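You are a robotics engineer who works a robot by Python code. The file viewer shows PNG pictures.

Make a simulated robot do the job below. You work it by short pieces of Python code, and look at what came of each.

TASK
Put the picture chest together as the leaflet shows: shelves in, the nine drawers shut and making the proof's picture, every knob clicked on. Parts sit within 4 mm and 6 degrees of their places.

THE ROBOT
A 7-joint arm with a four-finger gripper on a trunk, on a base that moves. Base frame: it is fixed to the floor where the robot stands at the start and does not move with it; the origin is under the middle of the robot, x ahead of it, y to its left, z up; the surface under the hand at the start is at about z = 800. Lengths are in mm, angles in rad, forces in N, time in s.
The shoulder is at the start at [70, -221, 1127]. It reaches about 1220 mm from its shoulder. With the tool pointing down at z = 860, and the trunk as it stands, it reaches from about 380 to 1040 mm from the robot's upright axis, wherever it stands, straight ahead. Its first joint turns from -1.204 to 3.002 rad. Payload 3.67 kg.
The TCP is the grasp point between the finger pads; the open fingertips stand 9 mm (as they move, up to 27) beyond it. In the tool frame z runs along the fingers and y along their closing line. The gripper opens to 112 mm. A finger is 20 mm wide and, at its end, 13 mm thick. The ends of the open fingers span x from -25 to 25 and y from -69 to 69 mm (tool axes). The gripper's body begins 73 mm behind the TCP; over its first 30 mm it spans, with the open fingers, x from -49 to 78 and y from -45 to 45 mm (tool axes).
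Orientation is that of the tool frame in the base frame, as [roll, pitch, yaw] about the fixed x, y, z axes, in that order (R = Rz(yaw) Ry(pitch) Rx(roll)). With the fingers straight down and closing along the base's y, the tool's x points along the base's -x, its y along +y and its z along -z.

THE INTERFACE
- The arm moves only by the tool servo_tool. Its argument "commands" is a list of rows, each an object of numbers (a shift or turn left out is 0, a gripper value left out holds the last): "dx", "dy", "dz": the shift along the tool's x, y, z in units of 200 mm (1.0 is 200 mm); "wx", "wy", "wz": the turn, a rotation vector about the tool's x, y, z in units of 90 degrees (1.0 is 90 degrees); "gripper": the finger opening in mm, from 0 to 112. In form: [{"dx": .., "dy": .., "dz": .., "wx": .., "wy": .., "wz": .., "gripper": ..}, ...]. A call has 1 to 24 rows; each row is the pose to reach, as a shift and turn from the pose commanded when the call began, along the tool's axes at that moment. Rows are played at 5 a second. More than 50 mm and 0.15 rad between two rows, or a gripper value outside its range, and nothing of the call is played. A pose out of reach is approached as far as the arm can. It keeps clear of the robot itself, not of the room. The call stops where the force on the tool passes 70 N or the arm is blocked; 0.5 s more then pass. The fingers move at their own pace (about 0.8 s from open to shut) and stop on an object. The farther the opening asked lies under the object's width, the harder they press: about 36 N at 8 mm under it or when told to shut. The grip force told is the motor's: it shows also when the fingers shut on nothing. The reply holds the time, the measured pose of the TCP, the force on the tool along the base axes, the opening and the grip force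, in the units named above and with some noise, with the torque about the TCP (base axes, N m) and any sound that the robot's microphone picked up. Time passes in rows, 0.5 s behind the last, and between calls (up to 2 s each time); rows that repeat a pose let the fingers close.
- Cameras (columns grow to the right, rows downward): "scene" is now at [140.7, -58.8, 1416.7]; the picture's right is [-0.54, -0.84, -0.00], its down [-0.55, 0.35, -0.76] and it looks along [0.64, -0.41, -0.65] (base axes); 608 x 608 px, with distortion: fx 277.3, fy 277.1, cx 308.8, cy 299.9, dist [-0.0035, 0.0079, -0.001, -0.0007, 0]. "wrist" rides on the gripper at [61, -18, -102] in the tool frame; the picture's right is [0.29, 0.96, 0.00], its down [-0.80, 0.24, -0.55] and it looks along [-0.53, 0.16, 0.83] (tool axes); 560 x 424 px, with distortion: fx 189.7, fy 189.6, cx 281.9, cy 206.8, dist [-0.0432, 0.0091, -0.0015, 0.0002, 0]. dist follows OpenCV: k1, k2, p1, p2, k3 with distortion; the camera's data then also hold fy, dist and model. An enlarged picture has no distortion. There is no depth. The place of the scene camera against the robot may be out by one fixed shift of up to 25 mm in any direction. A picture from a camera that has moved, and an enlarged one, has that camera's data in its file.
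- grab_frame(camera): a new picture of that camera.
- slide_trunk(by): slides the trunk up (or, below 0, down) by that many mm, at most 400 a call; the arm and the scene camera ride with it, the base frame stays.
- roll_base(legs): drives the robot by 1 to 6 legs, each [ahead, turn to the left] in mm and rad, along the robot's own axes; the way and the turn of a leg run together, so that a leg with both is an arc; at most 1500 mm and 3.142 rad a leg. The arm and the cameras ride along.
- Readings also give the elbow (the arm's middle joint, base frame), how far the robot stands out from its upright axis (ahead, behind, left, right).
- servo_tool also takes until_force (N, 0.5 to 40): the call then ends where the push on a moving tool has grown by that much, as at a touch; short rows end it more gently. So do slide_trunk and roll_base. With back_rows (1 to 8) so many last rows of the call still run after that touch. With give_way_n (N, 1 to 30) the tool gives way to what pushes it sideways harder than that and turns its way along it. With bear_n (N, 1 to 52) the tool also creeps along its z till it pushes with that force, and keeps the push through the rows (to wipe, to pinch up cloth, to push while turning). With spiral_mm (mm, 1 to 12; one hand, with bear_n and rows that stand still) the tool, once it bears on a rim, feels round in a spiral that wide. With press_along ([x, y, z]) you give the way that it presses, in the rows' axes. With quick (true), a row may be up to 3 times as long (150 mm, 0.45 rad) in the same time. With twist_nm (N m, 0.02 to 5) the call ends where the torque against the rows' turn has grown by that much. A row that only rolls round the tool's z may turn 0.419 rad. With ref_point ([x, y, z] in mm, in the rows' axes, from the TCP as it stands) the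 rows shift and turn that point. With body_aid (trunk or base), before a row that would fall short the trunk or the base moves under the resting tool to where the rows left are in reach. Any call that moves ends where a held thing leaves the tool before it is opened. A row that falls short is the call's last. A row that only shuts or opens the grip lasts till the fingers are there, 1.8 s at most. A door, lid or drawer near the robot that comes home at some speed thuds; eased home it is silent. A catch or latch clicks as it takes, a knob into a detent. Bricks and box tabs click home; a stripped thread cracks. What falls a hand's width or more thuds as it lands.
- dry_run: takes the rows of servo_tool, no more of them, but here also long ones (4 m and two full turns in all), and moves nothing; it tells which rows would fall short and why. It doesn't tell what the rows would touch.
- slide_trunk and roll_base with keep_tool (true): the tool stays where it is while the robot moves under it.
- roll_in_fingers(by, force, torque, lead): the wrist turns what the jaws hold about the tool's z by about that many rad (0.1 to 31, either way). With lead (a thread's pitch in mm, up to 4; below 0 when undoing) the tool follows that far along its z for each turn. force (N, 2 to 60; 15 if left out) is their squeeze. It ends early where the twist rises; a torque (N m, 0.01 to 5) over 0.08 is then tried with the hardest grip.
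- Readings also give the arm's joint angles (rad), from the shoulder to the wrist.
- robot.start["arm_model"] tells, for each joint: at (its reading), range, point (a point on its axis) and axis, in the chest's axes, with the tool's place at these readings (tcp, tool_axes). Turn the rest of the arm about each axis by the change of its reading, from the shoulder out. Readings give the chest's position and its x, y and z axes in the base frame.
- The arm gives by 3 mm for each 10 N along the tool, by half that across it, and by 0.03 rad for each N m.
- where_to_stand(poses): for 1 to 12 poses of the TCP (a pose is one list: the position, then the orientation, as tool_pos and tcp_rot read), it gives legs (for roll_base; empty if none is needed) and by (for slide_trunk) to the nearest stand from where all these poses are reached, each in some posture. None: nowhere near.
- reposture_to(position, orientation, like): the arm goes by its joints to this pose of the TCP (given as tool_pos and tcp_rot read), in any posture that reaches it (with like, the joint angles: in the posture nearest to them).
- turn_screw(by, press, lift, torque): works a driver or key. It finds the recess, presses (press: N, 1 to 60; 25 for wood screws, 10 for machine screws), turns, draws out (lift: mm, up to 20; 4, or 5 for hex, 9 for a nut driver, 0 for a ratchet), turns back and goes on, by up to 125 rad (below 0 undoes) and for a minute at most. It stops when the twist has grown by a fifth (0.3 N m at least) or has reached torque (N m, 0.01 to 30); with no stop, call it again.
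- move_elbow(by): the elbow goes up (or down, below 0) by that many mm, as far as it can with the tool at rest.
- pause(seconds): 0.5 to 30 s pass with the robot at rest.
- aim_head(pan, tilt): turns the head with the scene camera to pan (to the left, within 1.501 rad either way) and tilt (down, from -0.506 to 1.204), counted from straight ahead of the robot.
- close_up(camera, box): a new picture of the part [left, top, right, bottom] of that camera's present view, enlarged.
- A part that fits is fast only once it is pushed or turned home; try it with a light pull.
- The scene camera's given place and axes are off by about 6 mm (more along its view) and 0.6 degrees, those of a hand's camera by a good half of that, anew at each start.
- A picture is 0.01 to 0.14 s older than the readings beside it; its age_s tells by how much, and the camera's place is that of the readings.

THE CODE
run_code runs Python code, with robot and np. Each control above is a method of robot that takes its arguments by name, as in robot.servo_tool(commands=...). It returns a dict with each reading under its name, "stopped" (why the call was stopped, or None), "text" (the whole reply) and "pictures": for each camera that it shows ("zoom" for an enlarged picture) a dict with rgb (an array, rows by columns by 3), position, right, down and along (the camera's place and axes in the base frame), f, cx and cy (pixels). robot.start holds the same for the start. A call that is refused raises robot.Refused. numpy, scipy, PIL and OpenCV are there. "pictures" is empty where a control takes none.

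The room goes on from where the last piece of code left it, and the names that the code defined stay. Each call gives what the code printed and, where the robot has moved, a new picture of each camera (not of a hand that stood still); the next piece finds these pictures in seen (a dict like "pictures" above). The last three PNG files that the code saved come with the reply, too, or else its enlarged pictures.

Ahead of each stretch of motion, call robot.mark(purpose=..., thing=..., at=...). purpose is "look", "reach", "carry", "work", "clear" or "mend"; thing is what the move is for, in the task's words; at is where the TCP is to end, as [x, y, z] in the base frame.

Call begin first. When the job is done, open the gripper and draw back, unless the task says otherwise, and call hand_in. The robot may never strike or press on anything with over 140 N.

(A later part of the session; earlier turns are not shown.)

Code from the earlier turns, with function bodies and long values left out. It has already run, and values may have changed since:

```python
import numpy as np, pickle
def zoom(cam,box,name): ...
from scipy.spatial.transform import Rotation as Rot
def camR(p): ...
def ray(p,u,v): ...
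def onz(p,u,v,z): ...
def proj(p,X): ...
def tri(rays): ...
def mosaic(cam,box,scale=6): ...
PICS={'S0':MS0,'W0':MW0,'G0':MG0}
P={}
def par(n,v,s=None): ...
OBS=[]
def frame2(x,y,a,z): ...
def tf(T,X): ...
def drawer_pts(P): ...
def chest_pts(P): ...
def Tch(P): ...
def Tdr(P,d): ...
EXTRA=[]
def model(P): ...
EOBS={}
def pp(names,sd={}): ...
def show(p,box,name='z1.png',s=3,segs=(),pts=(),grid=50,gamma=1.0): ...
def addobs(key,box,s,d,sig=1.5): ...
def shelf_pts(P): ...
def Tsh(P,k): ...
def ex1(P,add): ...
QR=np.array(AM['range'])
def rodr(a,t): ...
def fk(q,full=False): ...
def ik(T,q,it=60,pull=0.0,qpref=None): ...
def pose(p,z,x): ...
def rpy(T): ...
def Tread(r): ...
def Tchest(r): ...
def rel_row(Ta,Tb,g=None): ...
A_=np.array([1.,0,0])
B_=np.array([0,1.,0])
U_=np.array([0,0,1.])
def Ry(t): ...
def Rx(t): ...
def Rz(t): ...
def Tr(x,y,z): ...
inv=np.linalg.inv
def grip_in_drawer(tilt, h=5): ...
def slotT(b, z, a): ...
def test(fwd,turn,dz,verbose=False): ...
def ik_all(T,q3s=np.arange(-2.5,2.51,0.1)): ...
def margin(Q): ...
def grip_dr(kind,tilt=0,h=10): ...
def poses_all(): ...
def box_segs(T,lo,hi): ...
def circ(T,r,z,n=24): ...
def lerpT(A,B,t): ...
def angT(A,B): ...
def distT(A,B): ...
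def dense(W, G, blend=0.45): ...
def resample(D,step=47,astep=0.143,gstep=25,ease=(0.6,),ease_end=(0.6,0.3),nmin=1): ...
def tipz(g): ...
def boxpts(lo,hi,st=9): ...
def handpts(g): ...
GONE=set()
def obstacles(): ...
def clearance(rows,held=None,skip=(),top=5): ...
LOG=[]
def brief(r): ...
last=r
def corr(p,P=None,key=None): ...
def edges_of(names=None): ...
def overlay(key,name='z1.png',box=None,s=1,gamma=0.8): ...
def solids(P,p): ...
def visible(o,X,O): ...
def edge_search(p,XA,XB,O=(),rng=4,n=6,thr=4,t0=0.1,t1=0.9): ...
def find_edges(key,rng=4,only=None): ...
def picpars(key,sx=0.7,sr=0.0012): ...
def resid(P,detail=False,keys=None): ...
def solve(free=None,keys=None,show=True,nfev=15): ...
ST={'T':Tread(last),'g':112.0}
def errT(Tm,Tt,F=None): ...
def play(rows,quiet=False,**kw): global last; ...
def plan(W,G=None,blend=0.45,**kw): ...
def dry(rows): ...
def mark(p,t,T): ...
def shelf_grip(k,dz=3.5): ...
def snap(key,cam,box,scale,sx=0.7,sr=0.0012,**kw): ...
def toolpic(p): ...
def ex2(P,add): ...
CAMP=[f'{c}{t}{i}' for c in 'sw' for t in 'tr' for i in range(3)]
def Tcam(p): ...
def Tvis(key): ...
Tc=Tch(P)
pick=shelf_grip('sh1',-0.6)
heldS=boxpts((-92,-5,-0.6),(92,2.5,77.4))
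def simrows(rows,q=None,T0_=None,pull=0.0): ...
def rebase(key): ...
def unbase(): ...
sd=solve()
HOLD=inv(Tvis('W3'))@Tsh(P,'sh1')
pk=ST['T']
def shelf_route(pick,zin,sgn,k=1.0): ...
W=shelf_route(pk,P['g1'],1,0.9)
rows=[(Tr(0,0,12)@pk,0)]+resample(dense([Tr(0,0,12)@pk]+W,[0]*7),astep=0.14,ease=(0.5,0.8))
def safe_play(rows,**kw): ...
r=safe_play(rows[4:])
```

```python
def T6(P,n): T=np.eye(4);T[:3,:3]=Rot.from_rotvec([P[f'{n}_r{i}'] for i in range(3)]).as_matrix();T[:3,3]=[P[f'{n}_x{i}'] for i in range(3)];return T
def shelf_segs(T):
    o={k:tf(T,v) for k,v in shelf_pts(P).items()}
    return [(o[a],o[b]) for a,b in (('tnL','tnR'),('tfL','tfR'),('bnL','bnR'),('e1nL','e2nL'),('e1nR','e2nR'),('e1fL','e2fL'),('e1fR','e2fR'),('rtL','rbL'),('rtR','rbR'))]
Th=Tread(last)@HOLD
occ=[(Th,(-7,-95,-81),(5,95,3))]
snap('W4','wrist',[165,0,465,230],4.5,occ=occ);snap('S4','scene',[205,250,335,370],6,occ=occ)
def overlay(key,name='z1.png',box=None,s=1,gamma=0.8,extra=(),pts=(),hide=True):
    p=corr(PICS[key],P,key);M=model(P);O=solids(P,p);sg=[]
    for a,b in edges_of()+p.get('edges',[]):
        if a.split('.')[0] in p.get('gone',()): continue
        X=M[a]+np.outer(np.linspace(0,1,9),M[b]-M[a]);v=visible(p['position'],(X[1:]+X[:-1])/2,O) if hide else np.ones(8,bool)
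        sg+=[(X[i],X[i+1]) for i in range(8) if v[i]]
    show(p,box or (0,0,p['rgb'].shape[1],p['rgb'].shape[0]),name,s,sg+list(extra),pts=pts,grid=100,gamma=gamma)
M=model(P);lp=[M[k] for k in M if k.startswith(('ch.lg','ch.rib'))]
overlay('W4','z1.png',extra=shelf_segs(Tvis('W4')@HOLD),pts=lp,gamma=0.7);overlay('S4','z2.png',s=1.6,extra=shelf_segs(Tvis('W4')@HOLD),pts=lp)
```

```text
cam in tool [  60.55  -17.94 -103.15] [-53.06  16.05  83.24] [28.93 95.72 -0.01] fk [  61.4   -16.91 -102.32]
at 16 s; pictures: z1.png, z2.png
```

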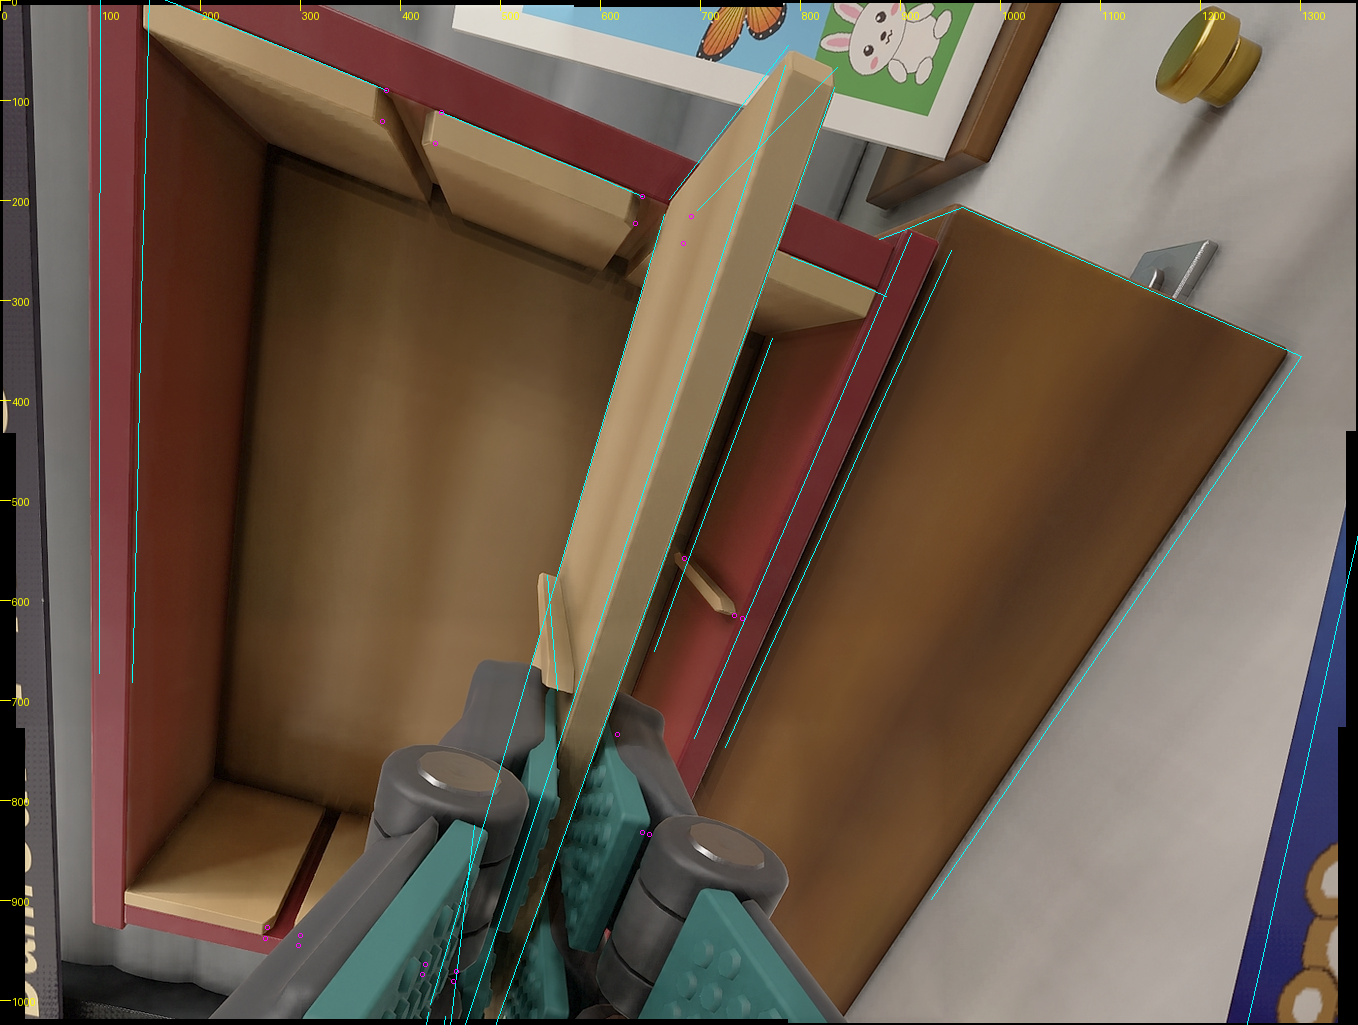

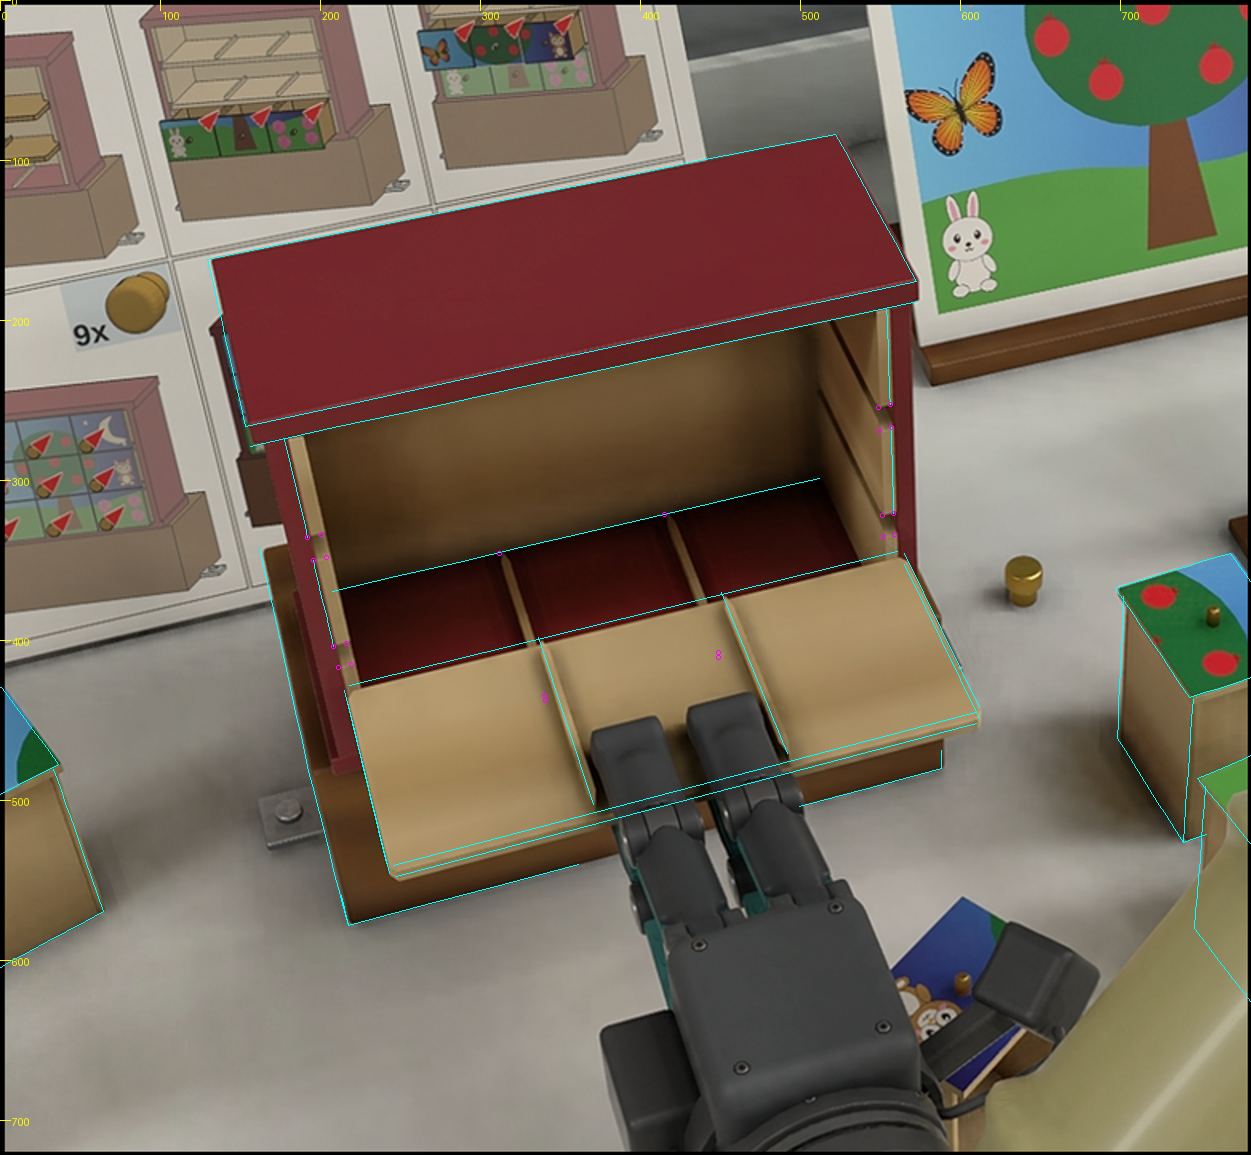

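```python
HELD={}   # name -> (kind, nominal world pose)
for n,v in dict(gh=3,ga=10).items(): par(n,v,3)
def ex3(P,add):
    o={}
    for s,L in ((1,'L'),(-1,'R')):
        for gname in ('g1','g2'):
            for u,sg in (('u',1),('l',-1)):
                o[f'{gname}{u}f{L}']=(P['la']+P['ga'],s*P['li2'],P[gname]+sg*P['gh']);o[f'{gname}{u}b{L}']=(P['lb'],s*P['li2'],P[gname]+sg*P['gh'])
        o['ceil'+L]=(P['lb'],s*P['li2'],P['cz']-P['ct']);o['floorF'+L]=(P['la']+2,s*P['li2'],P['flz'])
    add('ch',Tch(P),o)
    for n,(kind,T) in HELD.items(): add(n,T@T6(P,n),shelf_pts(P) if kind=='shelf' else drawer_pts(P))
EXTRA[:]=[ex1,ex2,ex3]
GE=[(f'ch.{g}{u}f{L}',f'ch.{g}{u}b{L}') for g in('g1','g2') for u in 'ul' for L in 'LR']+[('ch.floorFR','ch.backR')]
addobs('W4',(0,0),1,{'ch.lg2uoR':(378,87),'ch.lg2loR':(435,110),'ch.lg1uoR':(636,194),'ch.lboR':(877,292),'ch.pFRb':(1288,352),'ch.pFRt':(958,204),'ch.cFLt':(93,921),'ch.cFLb':(124,928),'ch.lg2uoL':(263,936),'ch.ribFR':(733,618),'ch.ribBR':(676,553),'ch.ceilR':(270,145),'ch.ceilL':(214,777),'ch.g2ubR':(418,204),'ch.g2ubL':(325,808),'ch.g2lbL':(341,812),'ch.g1ubR':(595,268),'ch.g1ufR':(618,232),'ch.g2ufR':(376,122),'ch.g2lfR':(424,143)},2)
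OBS[:]=[o for o in OBS if not(o[0]=='W4' and o[1] in('ch.g1ufR','ch.g2ufR','ch.g2lfR'))]
sd=solve()
show(PICS['W4'],(330,50,900,350),'z1.png',2.5,gamma=0.6);show(PICS['W4'],(100,760,420,980),'z2.png',3,gamma=0.6)
for rng in (4,2.5):
    for k in ('W4','S4'): find_edges(k,rng,only=('ch','cat','sun','topmid'))
    sd=solve()
CH=['zt','ch_x','ch_y','ch_a','la','lb','lo','li','li2','g1','g2','gm','gh','flz','ph','cz','ct','fla','ca','rs','rh','ribf']
pp(CAMP+CH+[n for n in P if n.startswith(('W4','S4'))],sd)
M=model(P);lp=[M[k] for k in M if k.startswith(('ch.lg','ch.rib','ch.g'))]
overlay('W4','z3.png',extra=shelf_segs(Tvis('W4')@HOLD),pts=lp,gamma=0.7)
```

```text
rms 0.438 1921
rms 0.448 2068
rms 0.442 2068
st0=0.621(1.1); st1=-8.207(0.97); st2=15.9(1.3); sr0=-0.01398(0.0011); sr1=-0.0008993(0.0013); sr2=-0.002027(0.0011); wt0=0.2896(0.17); wt1=0.6198(0.28); wt2=-0.7519(0.46); wr0=-0.002224(0.00099); wr1=0.004184(0.00089); wr2=0.003474(0.001); zt=799.9(0.66); ch_x=817.4(0.67); ch_y=-381.3(0.51); ch_a=-0.3238(0.0015); la=-5.226(0.47); lb=74.2(0.48); lo=93.0(0.16); li=89.0(0.23); li2=88.6(0.33); g1=133.0(0.42); g2=180.1(0.43); gm=4.802(0.13); gh=4.678(0.5); flz=88.0(0.34); ph=79.6(0.33); cz=232.3(0.47); ct=8.055(0.14); fla=-4.321(0.42); ca=-5.134(0.45); rs=30.0(0.18); rh=2.533(0.52); ribf=-2.194(0.66); W4_x0=-0.02277(0.54); W4_r0=0.001037(0.00095); W4_x1=0.1974(0.54); W4_r1=0.0009943(0.001); W4_x2=-0.7504(0.54); W4_r2=-0.0005466(0.0011); S4_x0=0.1778(0.58); S4_r0=0.0001721(0.00083); S4_x1=0.1773(0.59); S4_r1=1.457e-05(0.00084); S4_x2=-0.1471(0.55); S4_r2=0.0002877(0.00087)
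at 16 s; pictures: z1.png, z2.png, z3.png
```

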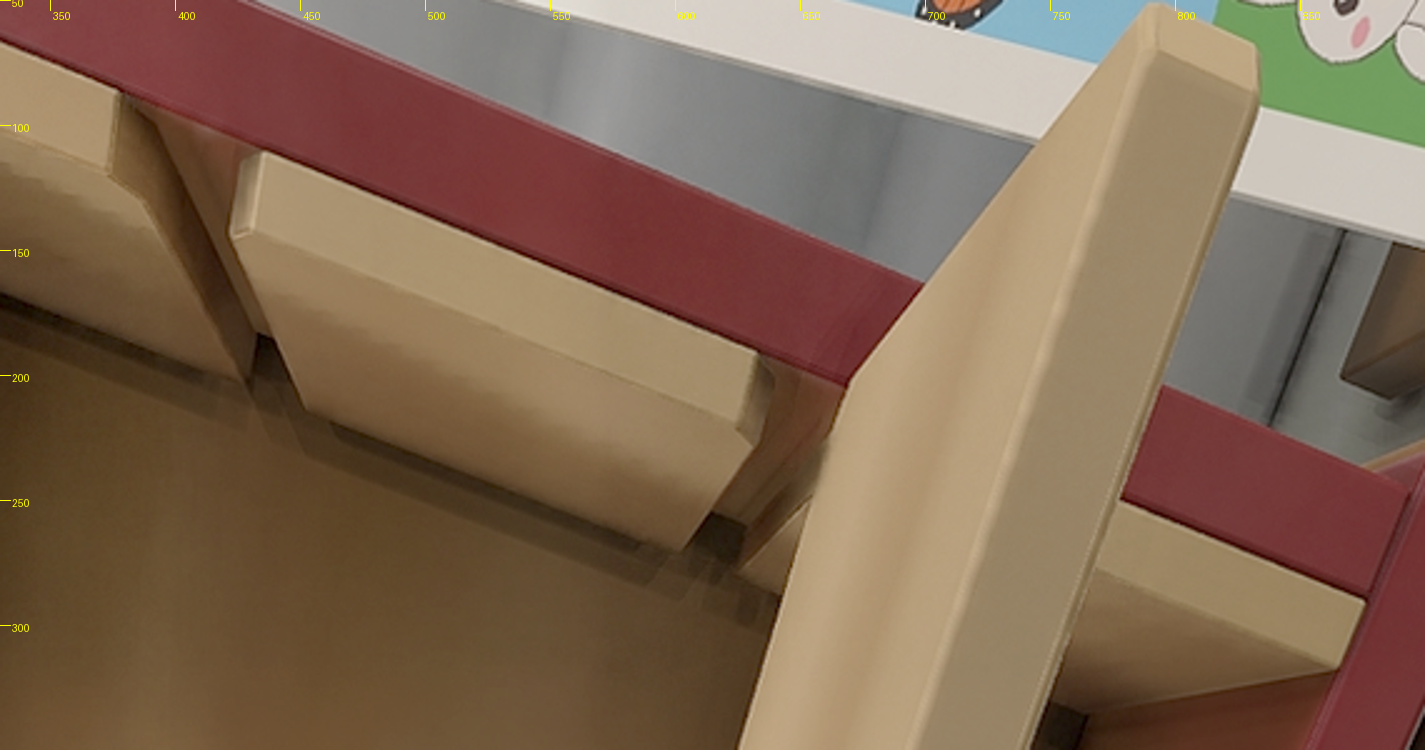

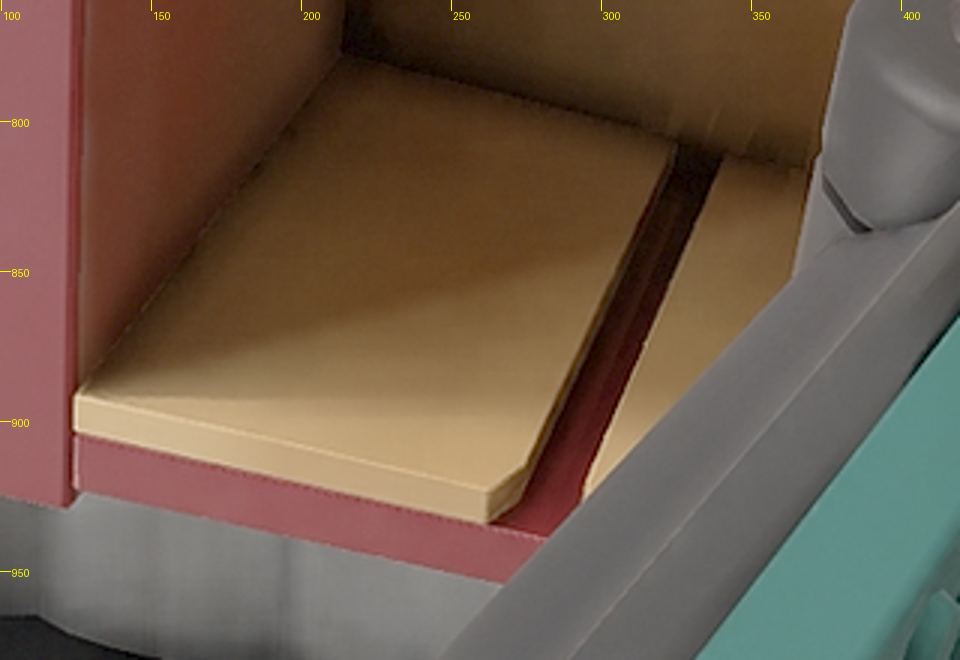

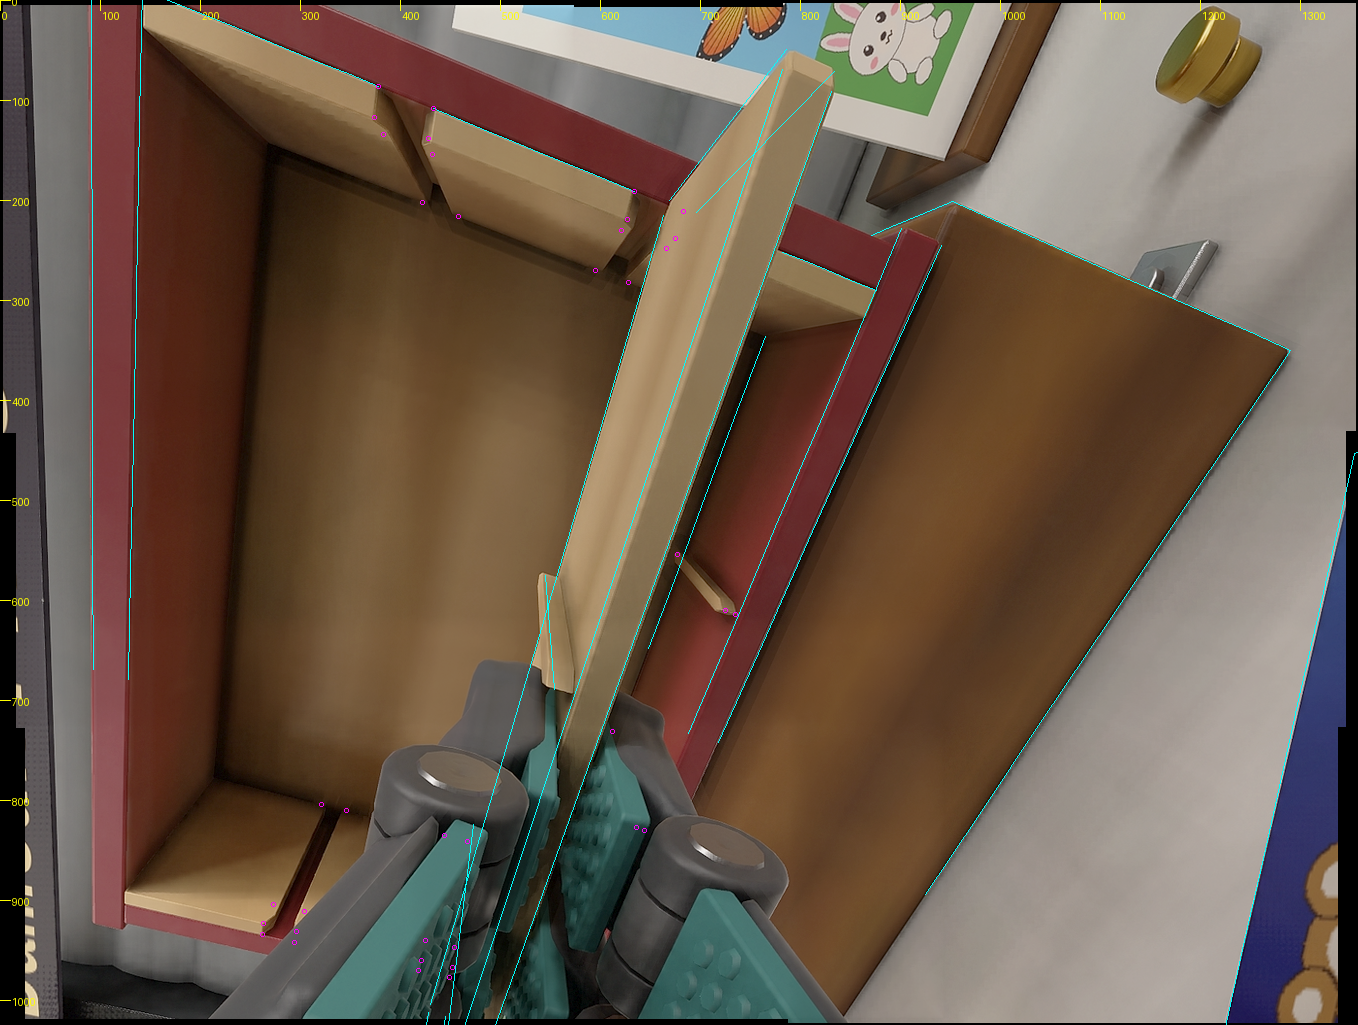

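```python
OBS[:]=[o for o in OBS if not(o[0]=='W4' and o[1] in('ch.g2ubR','ch.g1ubR'))]
addobs('W4',(330,50),2.5,{'ch.g2ubR':(248,385),'ch.g1ubR':(682,551),'ch.g2lbR':(305,410),'ch.g1ufR':(755,448),'ch.g2ufR':(146,203),'ch.g2lfR':(230,231),'ch.lg2uiR':(107,174),'ch.lg2liR':(250,235),'ch.lg1uiR':(735,428),'ch.lbiR':(1340,668)},1.2)
addobs('W4',(100,760),3,{'ch.lg2uiL':(487,490),'ch.g2ufL':(525,466),'ch.ltoL':(75,433),'ch.ltiL':(75,396)},1.2)
def hold_obj(n,kind,T,sx=1.5,sr=0.015):
    HELD[n]=(kind,T.copy());picpars(n,sx,sr)
def Theld(n): return HELD[n][1]@T6(P,n)
def fit_held(n,keys,edges,rngs=(5,3),free=None,noedge={}):
    for rng in rngs:
        M=model(P)
        for key in keys:
            p=corr(PICS[key],P,key);O=solids(P,{**p,'occ':[]})
            for a,b in edges[key]:
                a,b=f'{n}.{a}',f'{n}.{b}';uv=edge_search(p,M[a],M[b],O,rng,n=14 if np.linalg.norm(M[a]-M[b])>100 else 6)
                if len(uv): EOBS[key,a,b]=uv
        sd=solve(free)
    return sd
hold_obj('h1','shelf',Tvis('W4')@HOLD)
addobs('W4',(330,50),2.5,{'h1.tnL':(1145,50),'h1.tfL':(1258,96),'h1.e1fL':(1254,46),'h1.e1nL':(1152,3)},2)
EW=[('tnL','tnR'),('tfL','tfR'),('e1nL','e2nL'),('bnL','bnR')];ES=[('tfL','tfR'),('bnL','bnR'),('e1nL','e2nL'),('e1nR','e2nR')]
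sd=fit_held('h1',['W4','S4'],{'W4':EW,'S4':ES})
pp(CH+['ga','sl','sth','sdp','sc']+[n for n in P if n.startswith('h1')],sd)
def shelf_target(z,a_lead):
    T=np.eye(4);T[:3,:3]=np.c_[-U_,-B_,-A_];T[:3,3]=a_lead-P['sdp'],0,z;return Tch(P)@T
Tc=Tch(P);print('shelf in chest',tf(inv(Tc),Theld('h1')[:3,3]),errT(Theld('h1'),shelf_target(P['g1'],-18),Tc))
print('hold',(inv(Tvis('W4'))@Theld('h1'))[:3,3],Rot.from_matrix((inv(Tvis('W4'))@Theld('h1'))[:3,:3]@pose([0,0,0],-U_,B_)[:3,:3]).as_rotvec()*1000)
overlay('W4','z1.png',box=(400,0,1000,800),s=1.5,extra=shelf_segs(Theld('h1')));overlay('S4','z2.png',box=(100,250,650,580),s=2.5,extra=shelf_segs(Theld('h1')))
```

```text
rms 0.446 2157
rms 0.447 2158
zt=799.9(0.62); ch_x=817.5(0.62); ch_y=-381.3(0.49); ch_a=-0.324(0.0014); la=-5.248(0.44); lb=74.2(0.46); lo=93.0(0.15); li=88.7(0.16); li2=88.9(0.19); g1=133.0(0.38); g2=180.1(0.39); gm=4.981(0.097); gh=3.042(0.11); flz=88.0(0.33); ph=79.6(0.32); cz=232.3(0.45); ct=8.116(0.14); fla=-4.353(0.41); ca=-5.133(0.43); rs=30.0(0.18); rh=2.462(0.37); ribf=-2.222(0.65); ga=5.594(0.59); sl=92.0(0.16); sth=4.751(0.07); sdp=77.3(0.43); sc=1.759(0.15); h1_x0=0.3609(0.53); h1_r0=-3.528e-05(0.0034); h1_x1=0.02687(0.52); h1_r1=0.003428(0.0022); h1_x2=0.1899(0.59); h1_r2=0.001269(0.0021)
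shelf in chest [-98.43   1.12 130.27] (array([-3.1 ,  1.12, -2.76]), array([-1.34,  0.14,  2.31]))
hold [ 0.16  0.26 -0.18] [ 2.4  -1.63 -2.59]
at 16 s; pictures: z1.png, z2.png
```

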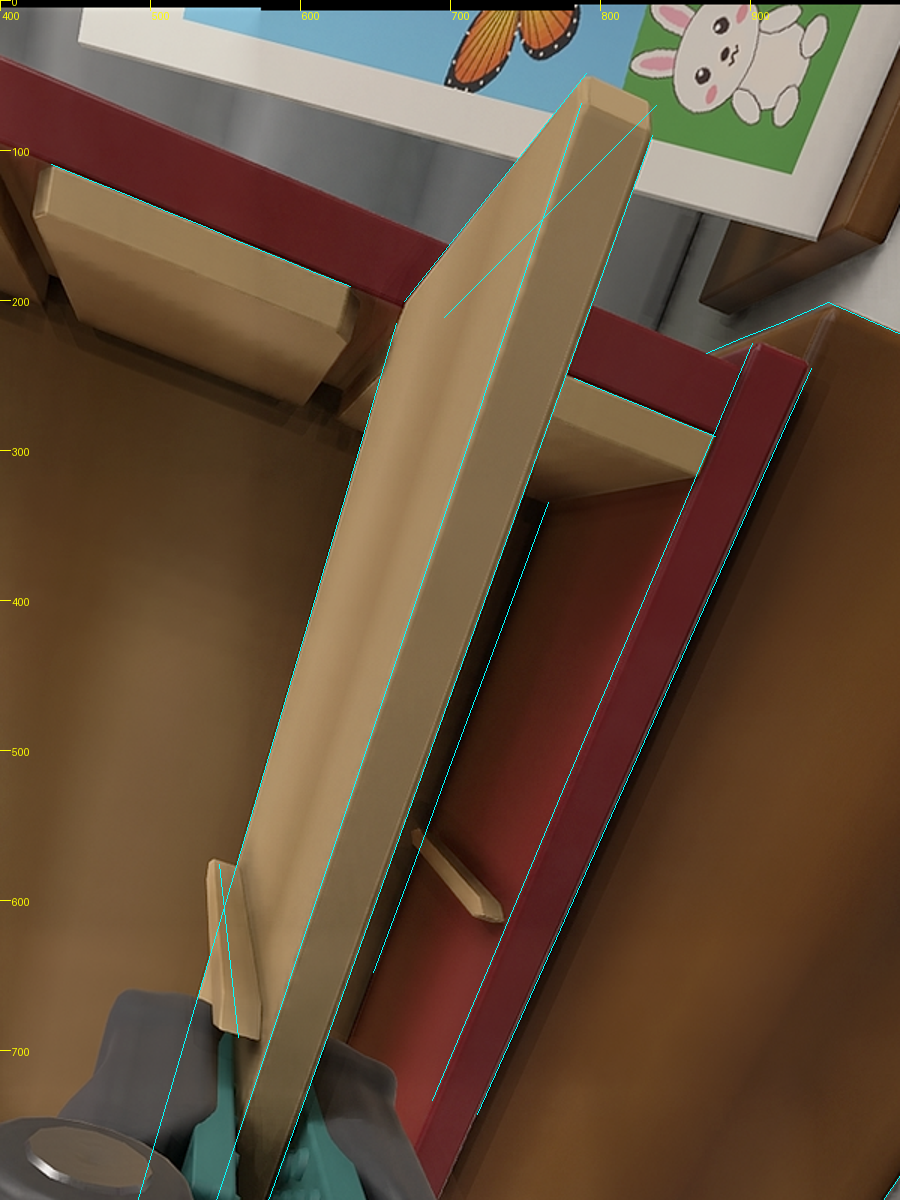

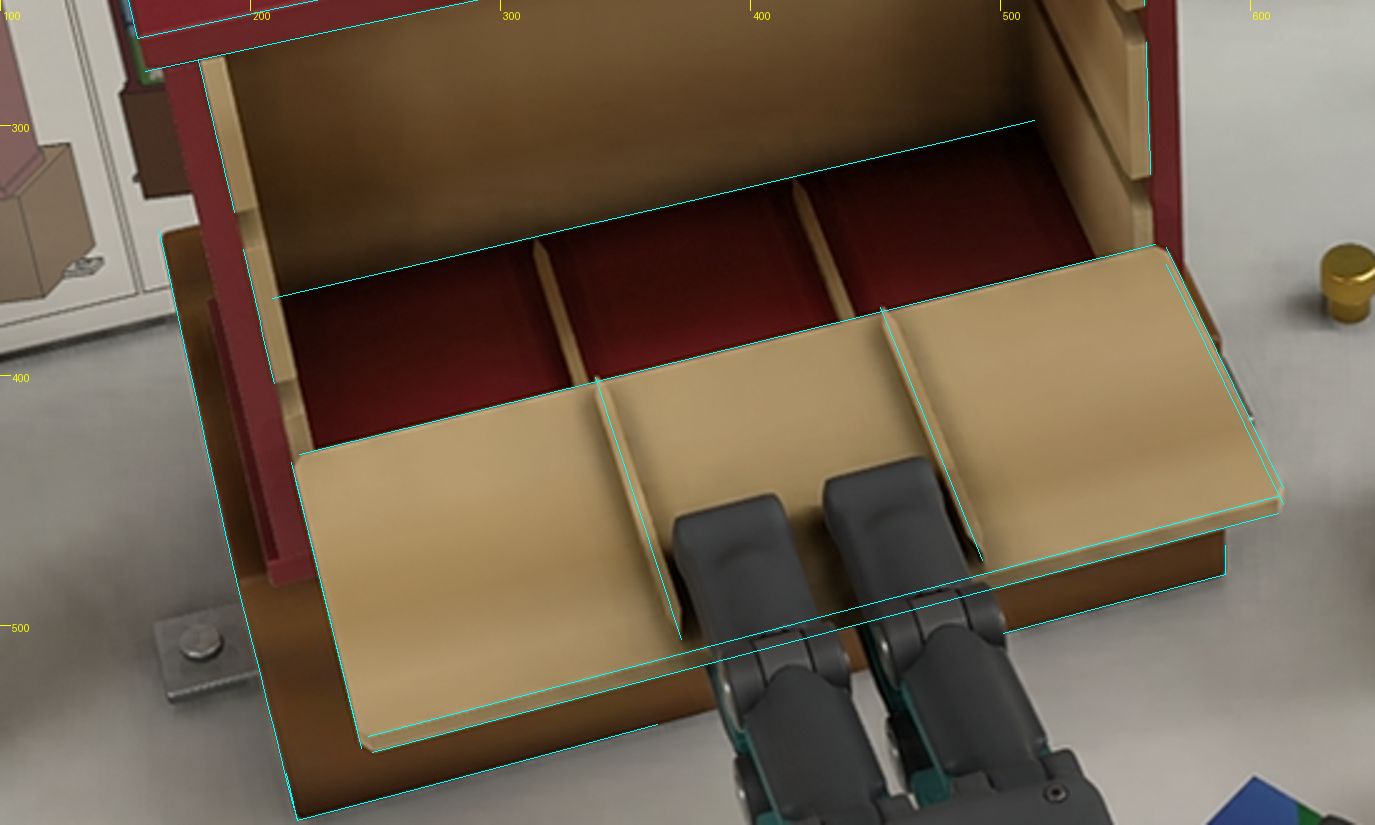

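```python
rebase('W4');H=inv(ST['T'])@Theld('h1')
def ins_rows(tgt,a0,a1,g,step=5):
    return [(tgt(a),g) for a in np.linspace(a0,a1,int(np.ceil((a1-a0)/step))+1)]
tgt=lambda a:shelf_target(P['g1'],a)@inv(H)
rows=ins_rows(tgt,-15,P['lb']+3,0,5)
print(len(rows),clearance(rows,skip=('chest',)))
Q,e=simrows(rows,pull=0.02);print(Q[-1],e)
mark('work','shelf',rows[-1][0]);r=safe_play(rows,until_force=10)
print('shelf lead by reading',tf(inv(Tch(P)),(Tread(r)@H)[:3,3])+[P['sdp'],0,0])
```

```text
20 [((10.6, 0), ('hand', 'cat')), ((29.3, 3), ('hand', 'cat.peg')), ((70.3, 0), ('hand', 'k6')), ((84.0, 6), ('hand', 'table')), ((91.3, 17), ('hand', 'trunk'))]
[ 1.2   1.03  1.3   2.09  2.59 -1.43  0.4 ] 0.008263494919562776
{'clock': 20.7, 'stopped': "stopped in row 20: the force on the tool changed by as much as was asked; the commanded pose now lies on the row's line, as far along as the tool got", 'tool_pos': [813.7, -380.9, 934.4], 'tcp_rot': [-1.578, 0.0, -1.894], 'force': [-0.9, 1.2, -7.0], 'moment': [0.08, 0.13, -0.12], 'grip_width': 5.4, 'grip_force': 33.7, 'joint angles': [1.686, 0.84, 0.679, 2.105, 2.763, -1.597, 0.719], 'trunk travel left (down, up)': [-698.0, 142.0], 'robot x, y, heading': [96.7, -5.2, -0.098]}
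["joints allow a turn about the tool's z of: [2.618, -3.84]", "stopped in row 20: the force on the tool changed by as much as was asked; the commanded pose now lies on the row's line, as far along as the tool got"]
  err(abz) [-3.77 -0.99  1.19] mrad [-2.59  4.8   2.44] F(abz) [-1.24  0.85 -7.  ] grip 5.4 33.7
shelf lead by reading [ 73.41  -0.99 134.23]
at 21 s; pictures: scene, wrist
```

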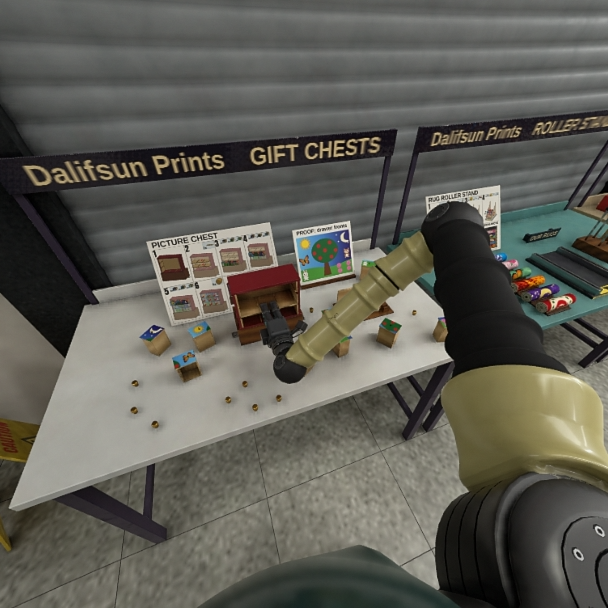

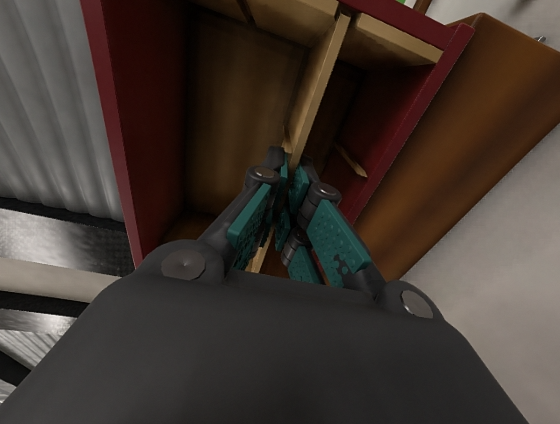

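```python
ST.pop('off',None)
snap('W5','wrist',[230,0,470,150],4.5,occ=[(Tread(last)@H,(-7,-95,-81),(5,95,3))])
def localize(key,rngs=(10,5,3),only=None):
    for rng in rngs:
        find_edges(key,rng,only=only);solve([n for n in P if n.startswith(key+'_')],keys=[key],show=False)
    e=np.concatenate([r for l,r in resid(P,True,[key])]);print(key,'n',len(e),'med',np.median(np.abs(e)).round(2),'p90',np.percentile(np.abs(e),90).round(2),[round(P[f'{key}_x{i}'],2) for i in range(3)],[round(P[f'{key}_r{i}']*1000,2) for i in range(3)])
localize('W5',only=('ch',))
print(tf(inv(Tch(P)),(Tvis('W5')@H)[:3,3])+[P['sdp'],0,0])
M=model(P);lp=[M[k] for k in M if k.startswith(('ch.lg','ch.rib','ch.g'))]
overlay('W5',extra=shelf_segs(Tvis('W5')@H),pts=lp,gamma=0.6,s=1.2)
```

```text
cam in tool [  60.8   -16.17 -101.98] [-52.91  15.91  83.36] [28.77 95.77 -0.03] fk [  61.12  -15.78 -102.24]
W5 n 9 med 0.21 p90 1.89 [np.float64(0.45), np.float64(0.23), np.float64(1.35)] [np.float64(-0.56), np.float64(-0.48), np.float64(0.0)]
[ 74.05  -0.38 133.45]
at 21 s; pictures: z1.png
```

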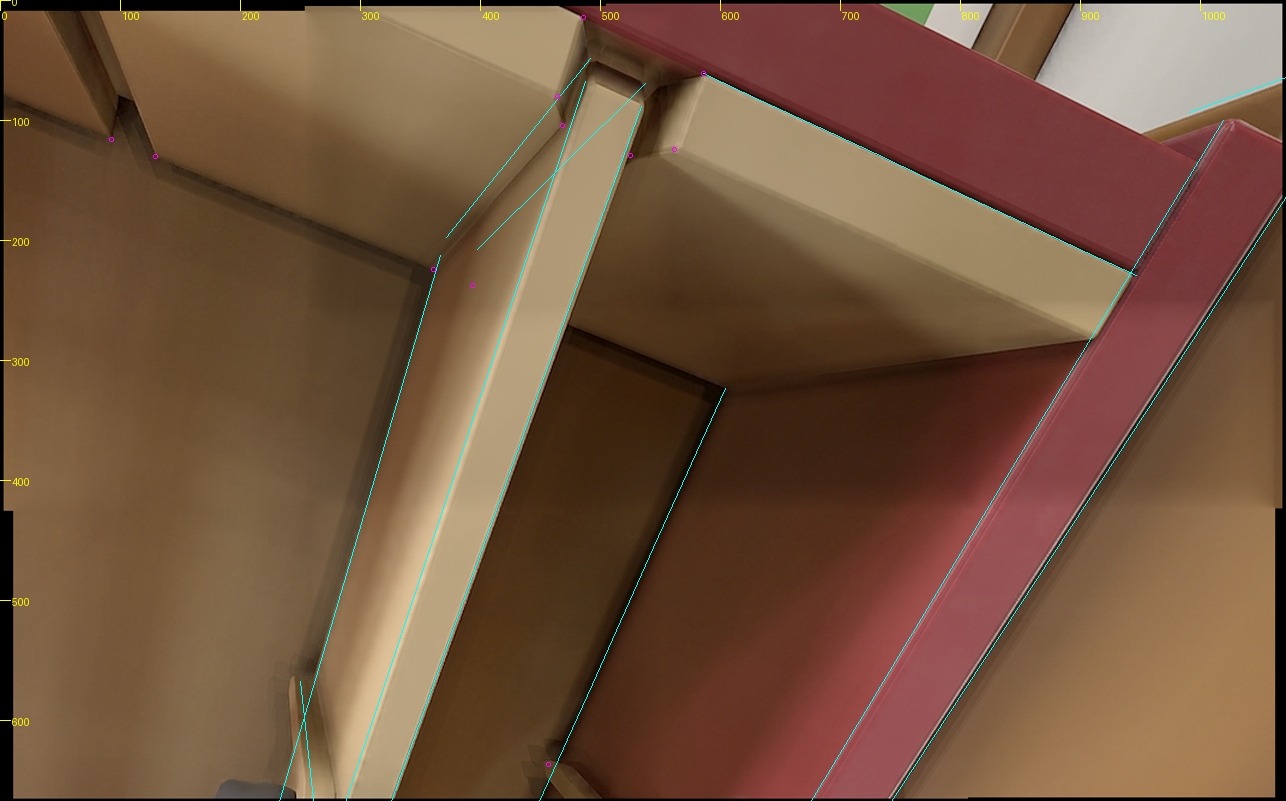

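```python
import re
def play(rows,quiet=False,**kw):
    global last
    n=len(rows);assert n<=24
    cmd=[rel_row(ST['T'],T,min(112,max(0,g))) for T,g in rows]
    r=robot.servo_tool(commands=cmd,**kw);last=r;LOG.append({k:v for k,v in r.items() if k!='pictures'})
    ST['g']=rows[-1][1];Tm=Tread(r);free=not(r['stopped'] or 'bear_n' in kw or 'give_way_n' in kw or 'short' in r['text'])
    std=('clock','tool_pos','tcp_rot','force:','moment','grip_width','grip_force','joint angles','elbow','trunk travel','robot x','stands out','chest position','chest axes','head pan','joints allow')
    ex=[l for l in r['text'].split('\n') if not l.startswith(std)]
    Tc=Tch(P);e=errT(Tm,rows[-1][0],Tc)
    print(f" t={r['clock']} tcp",tf(inv(Tc),Tm[:3,3]),'err',e[0],'mrad',e[1].round(1),'F',(Tc[:3,:3].T@r['force']).round(1),'M',(Tc[:3,:3].T@r['moment']),'grip',r['grip_width'],r['grip_force'],'q',np.array(r['joint angles']),'trunk',r['trunk travel left (down, up)'][0],ex or '')
    m=re.search(r'stopped in row (\d+): the force on the tool changed',r['stopped'] or '')
    if free: ST['T']=rows[-1][0]
    elif m and 'back_rows' not in kw and 'bear_n' not in kw:
        i=int(m.group(1))-1;A=rows[i-1][0] if i else ST['T'];B=rows[i][0];d=B[:3,3]-A[:3,3]
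        t=(Tm[:3,3]-A[:3,3])@d/max(d@d,1e-9);T=lerpT(A,B,float(np.clip(t,0,1)));T[:3,3]=A[:3,3]+t*d;ST['T']=T;ST['g']=rows[i][1]
    else: ST['T']=Tm;ST.pop('off',None)
    return r
def run(rows,cuts=None,**kw):
    n=len(rows)
    if cuts is None: nc=int(np.ceil(n/24));cuts=[round(n*i/nc) for i in range(1,nc)]
    cuts=[0]+list(cuts)+[n]
    for a,b in zip(cuts,cuts[1:]):
        r=safe_play(rows[a:b],**kw)
        if r['stopped'] or 'short' in r['text']: raise RuntimeError('stopped')
    return r
Tc=Tch(P);off=Tvis('W4')@inv(ST['Tc']);print('vis-cmd at W4',errT(Tvis('W4'),ST['Tc'],Tc))
C=inv(off)@tgt(73.8);bias=Tc[:3,:3]@np.array([-0.5,0.8,-1.3]);ST['T']=Tr(*bias)@C
print('cmd now',tf(inv(Tc),ST['T'][:3,3]),'vis',tf(inv(Tc),Tvis('W5')[:3,3]))
pick=shelf_grip('sh2',0)
back=ST['T']@Tr(0,0,-45)
def rot_mid(t,p,k=0.9):
    ax=np.array([1,0,-1.])/np.sqrt(2);G=pose([0,0,0],-U_,B_);T1=G.copy();T1[:3,:3]=rodr(ax,np.pi*t)@G[:3,:3]
    T=lerpT(Ry(-np.pi/2*t)@G@Rz(np.pi*t),T1,k);T[:3,3]=p;return Tch(P)@T
W=[back,rot_mid(0.88,(-75,-25,175)),rot_mid(0.6,(-70,-170,200)),rot_mid(0.3,(0,-310,195)),rot_mid(0.04,(65,-364,150)),Tr(0,0,32)@pick]
rows=[(ST['T'],20),(ST['T']@Tr(0,0,-12),20)]+resample(dense([ST['T']@Tr(0,0,-12)]+W,[20,20,22,24,24,24,24]),astep=0.145,ease=(0.6,),ease_end=(0.7,))+[(Tr(0,0,14)@pick,24),(Tr(0,0,3)@pick,22),(pick,20),(pick,0)]
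print(len(rows),clearance(rows[4:-1]),[round(np.degrees(angT(ST['T'],T))) for T,g in rows])
Q,e=simrows(rows,pull=0.02);print(e,np.minimum(Q-QR[:,0],QR[:,1]-Q).min(0),Q[-1])
```

```text
vis-cmd at W4 (array([-1.21,  0.89, -1.93]), array([1.25, 2.55, 1.01]))
cmd now [ -2.65  -0.02 134.18] vis [ -3.1   -0.22 133.71]
29 [((7.5, 23), ('hand', 'sh2')), ((24.8, 23), ('hand', 'rack')), ((31.2, 4), ('hand', 'chest')), ((39.8, 0), ('hand', 'cat.peg')), ((40.9, 0), ('hand', 'cat'))] [0, 0, 1, 9, 18, 26, 34, 42, 51, 59, 67, 75, 84, 92, 100, 108, 117, 125, 133, 141, 150, 158, 166, 174, 180, 180, 180, 180, 180]
0.009204169331043382 [0.82 0.86 0.16 0.22 0.01 0.38 1.8 ] [ 1.29  1.25  1.67  1.4   1.51  1.38 -1.2 ]
at 21 s; pictures: none, as the robot has not moved
```

```python
def armcheck(rows,pulls=(0,0.004),step=None):
    Tb=inv(Tch(P))@Tchest(last)
    for pull in pulls:
        Q,e=simrows(rows,pull=pull);E=np.array([tf(Tb,fk(q,True)[1][3]) for q in Q])
        print(' sim',pull,'err',round(e,1),'margin',np.minimum(Q-QR[:,0],QR[:,1]-Q).min(0),'maxstep',np.abs(np.diff(Q,axis=0)).max().round(2),'end',Q[-1],'elbow zmin',E[:,2].min().round(),'end',E[-1].round())
        if step: print(np.c_[Q,E.round()][::step])
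armcheck(rows,(0,0.004,0.01),step=4)
print(dry(rows[:22]))
```

```text
sim 0 err 0.0 margin [0.24 0.74 1.89 0.22 0.1  0.34 1.85] maxstep 0.26 end [ 2.06  0.35 -0.5   1.39  0.45 -0.71  0.9 ] elbow zmin 460.0 end [-210. -164.  649.]
[[   1.68    0.84    0.68    2.1     2.76   -1.6     0.72 -243.   -352.    462.  ]
 [   1.88    0.96    0.46    2.28    2.58   -1.46    0.52 -289.   -408.    513.  ]
 [   2.47    1.12   -0.09    2.25    2.22   -0.81    0.4  -416.   -494.    600.  ]
 [   2.7     0.95   -0.38    2.04    1.37   -0.52    0.94 -435.   -458.    698.  ]
 [   2.49    0.63   -0.47    1.76    0.9    -0.78    1.16 -343.   -324.    755.  ]
 [   2.29    0.46   -0.51    1.52    0.63   -0.86    1.07 -272.   -233.    727.  ]
 [   2.11    0.33   -0.53    1.41    0.44   -0.74    0.91 -219.   -159.    671.  ]
 [   2.06    0.35   -0.5     1.39    0.45   -0.71    0.9  -210.   -164.    649.  ]]
 sim 0.004 err 0.0 margin [0.08 0.76 1.87 0.22 0.11 0.35 1.79] maxstep 0.39 end [ 2.08  0.38 -0.47  1.39  0.38 -0.69  0.95] elbow zmin 453.0 end [-215. -178.  653.]
[[   1.67    0.84    0.69    2.1     2.75   -1.6     0.72 -244.   -354.    459.  ]
 [   1.84    0.99    0.51    2.28    2.57   -1.44    0.49 -298.   -421.    500.  ]
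 [   2.49    1.26   -0.03    2.25    2.26   -0.69    0.26 -452.   -529.    552.  ]
 [   2.78    1.06   -0.36    2.04    1.23   -0.4     1.02 -466.   -496.    664.  ]
 [   2.52    0.68   -0.44    1.76    0.82   -0.74    1.21 -356.   -345.    750.  ]
 [   2.31    0.5    -0.48    1.52    0.56   -0.83    1.11 -280.   -250.    728.  ]
 [   2.12    0.36   -0.49    1.41    0.37   -0.72    0.96 -224.   -173.    675.  ]
 [   2.08    0.38   -0.47    1.39    0.38   -0.69    0.95 -215.   -178.    653.  ]]
 sim 0.01 err 0.0 margin [0.02 0.76 1.84 0.22 0.11 0.36 1.79] maxstep 0.51 end [ 2.07  0.37 -0.47  1.39  0.39 -0.7   0.94] elbow zmin 443.0 end [-214. -176.  652.]
[[   1.66    0.85    0.7     2.1     2.75   -1.6     0.7  -246.   -357.    456.  ]
 [   1.79    1.04    0.58    2.28    2.56   -1.41    0.44 -310.   -435.    482.  ]
 [   2.44    1.47    0.14    2.25    2.39   -0.53   -0.   -503.   -562.    471.  ]
 [   2.8     1.08   -0.36    2.04    1.2    -0.38    1.04 -471.   -502.    656.  ]
 [   2.52    0.68   -0.44    1.76    0.82   -0.74    1.21 -356.   -345.    750.  ]
 [   2.31    0.49   -0.48    1.52    0.56   -0.84    1.11 -279.   -248.    728.  ]
 [   2.12    0.36   -0.5     1.41    0.38   -0.72    0.95 -223.   -171.    674.  ]
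 [   2.07    0.37   -0.47    1.39    0.39   -0.7     0.94 -214.   -176.    652.  ]]
every row is in reach
at 21 s; pictures: scene, wrist
```

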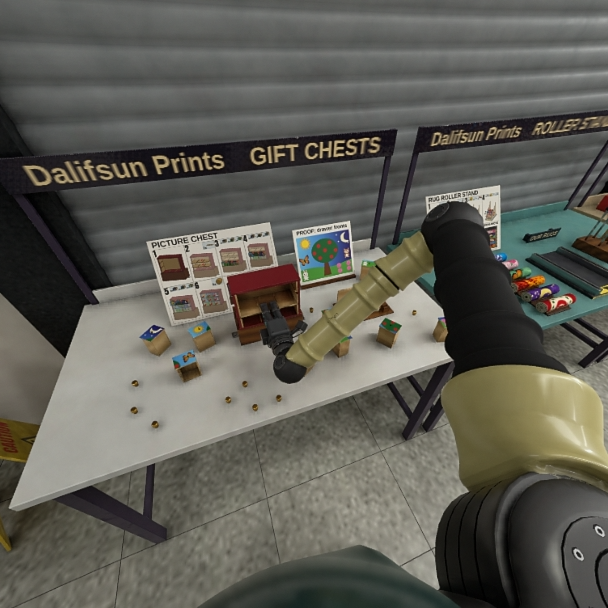

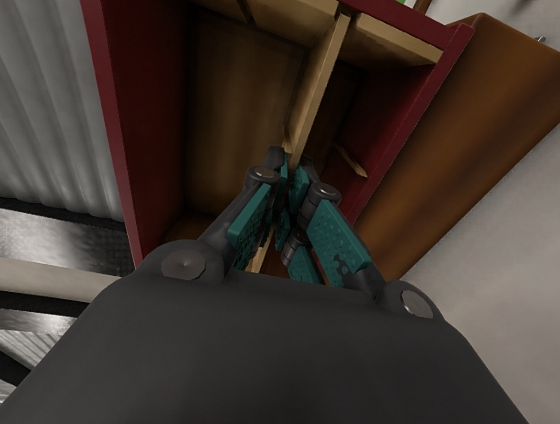

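```python
k=1.25
W=[back,rot_mid(0.88,(-75,-25,175),k),rot_mid(0.6,(-70,-170,200),k),rot_mid(0.3,(0,-310,195),k),rot_mid(0.04,(65,-364,150),k),Tr(0,0,32)@pick]
rows=[(ST['T'],20),(ST['T']@Tr(0,0,-12),20)]+resample(dense([ST['T']@Tr(0,0,-12)]+W,[20,20,22,24,24,24,24]),astep=0.145,ease=(0.6,),ease_end=(0.7,))+[(Tr(0,0,14)@pick,24),(Tr(0,0,3)@pick,22),(pick,20),(pick,0)]
print(len(rows),clearance(rows[3:-1]));armcheck(rows)
c=len(rows)-24
mark('clear','shelf',rows[c-1][0]);run(rows[:c])
mark('reach','shelf',pick);run(rows[c:-1])
e=errT(Tread(last),pick,Tc)[0]
if np.abs(e).max()<2.5: run(rows[-1:])
```

```text
29 [((7.5, 24), ('hand', 'sh2')), ((20.8, 0), ('hand', 'cat.peg')), ((24.3, 0), ('hand', 'chest')), ((24.8, 24), ('hand', 'rack')), ((26.8, 0), ('hand', 'cat'))]
 sim 0 err 0.0 margin [0.41 0.74 1.89 0.25 0.1  0.34 1.81] maxstep 0.21 end [ 2.07  0.36 -0.5   1.39  0.44 -0.7   0.91] elbow zmin 460.0 end [-211. -167.  650.]
 sim 0.004 err 0.0 margin [0.32 0.78 1.87 0.25 0.11 0.35 1.75] maxstep 0.27 end [ 2.09  0.39 -0.45  1.39  0.33 -0.69  0.98] elbow zmin 453.0 end [-217. -186.  654.]
 t=23.3 tcp [-67.44 -21.59 164.59] err [-0.28 -0.87  0.66] mrad [-2.4  0.6  1.5] F [-0.  -0.2 -0.7] M [-0.    0.03  0.  ] grip 21.2 0.1 q [ 1.86  0.96  0.45  2.26  2.49 -1.45  0.59] trunk -698.0 
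 t=28.5 tcp [  63.77 -359.5    85.09] err [-0.49  0.55  1.5 ] mrad [-0.   3.6  3. ] F [-0.   0.9 -1.2] M [-0.01 -0.    0.05] grip 19.7 0.0 q [ 2.07  0.37 -0.48  1.4   0.4  -0.7   0.93] trunk -698.0 
 t=29.3 tcp [  64.12 -361.18   84.79] err [-0.14 -1.13  1.2 ] mrad [-0.   3.6  3. ] F [1.2 0.8 0.7] M [ 0.   -0.01 -0.05] grip 5.0 34.3 q [ 2.07  0.37 -0.48  1.4   0.4  -0.7   0.93] trunk -698.0 ['mean force: [0.36, -0.01, 0.0]']
at 29 s; pictures: scene, wrist
```

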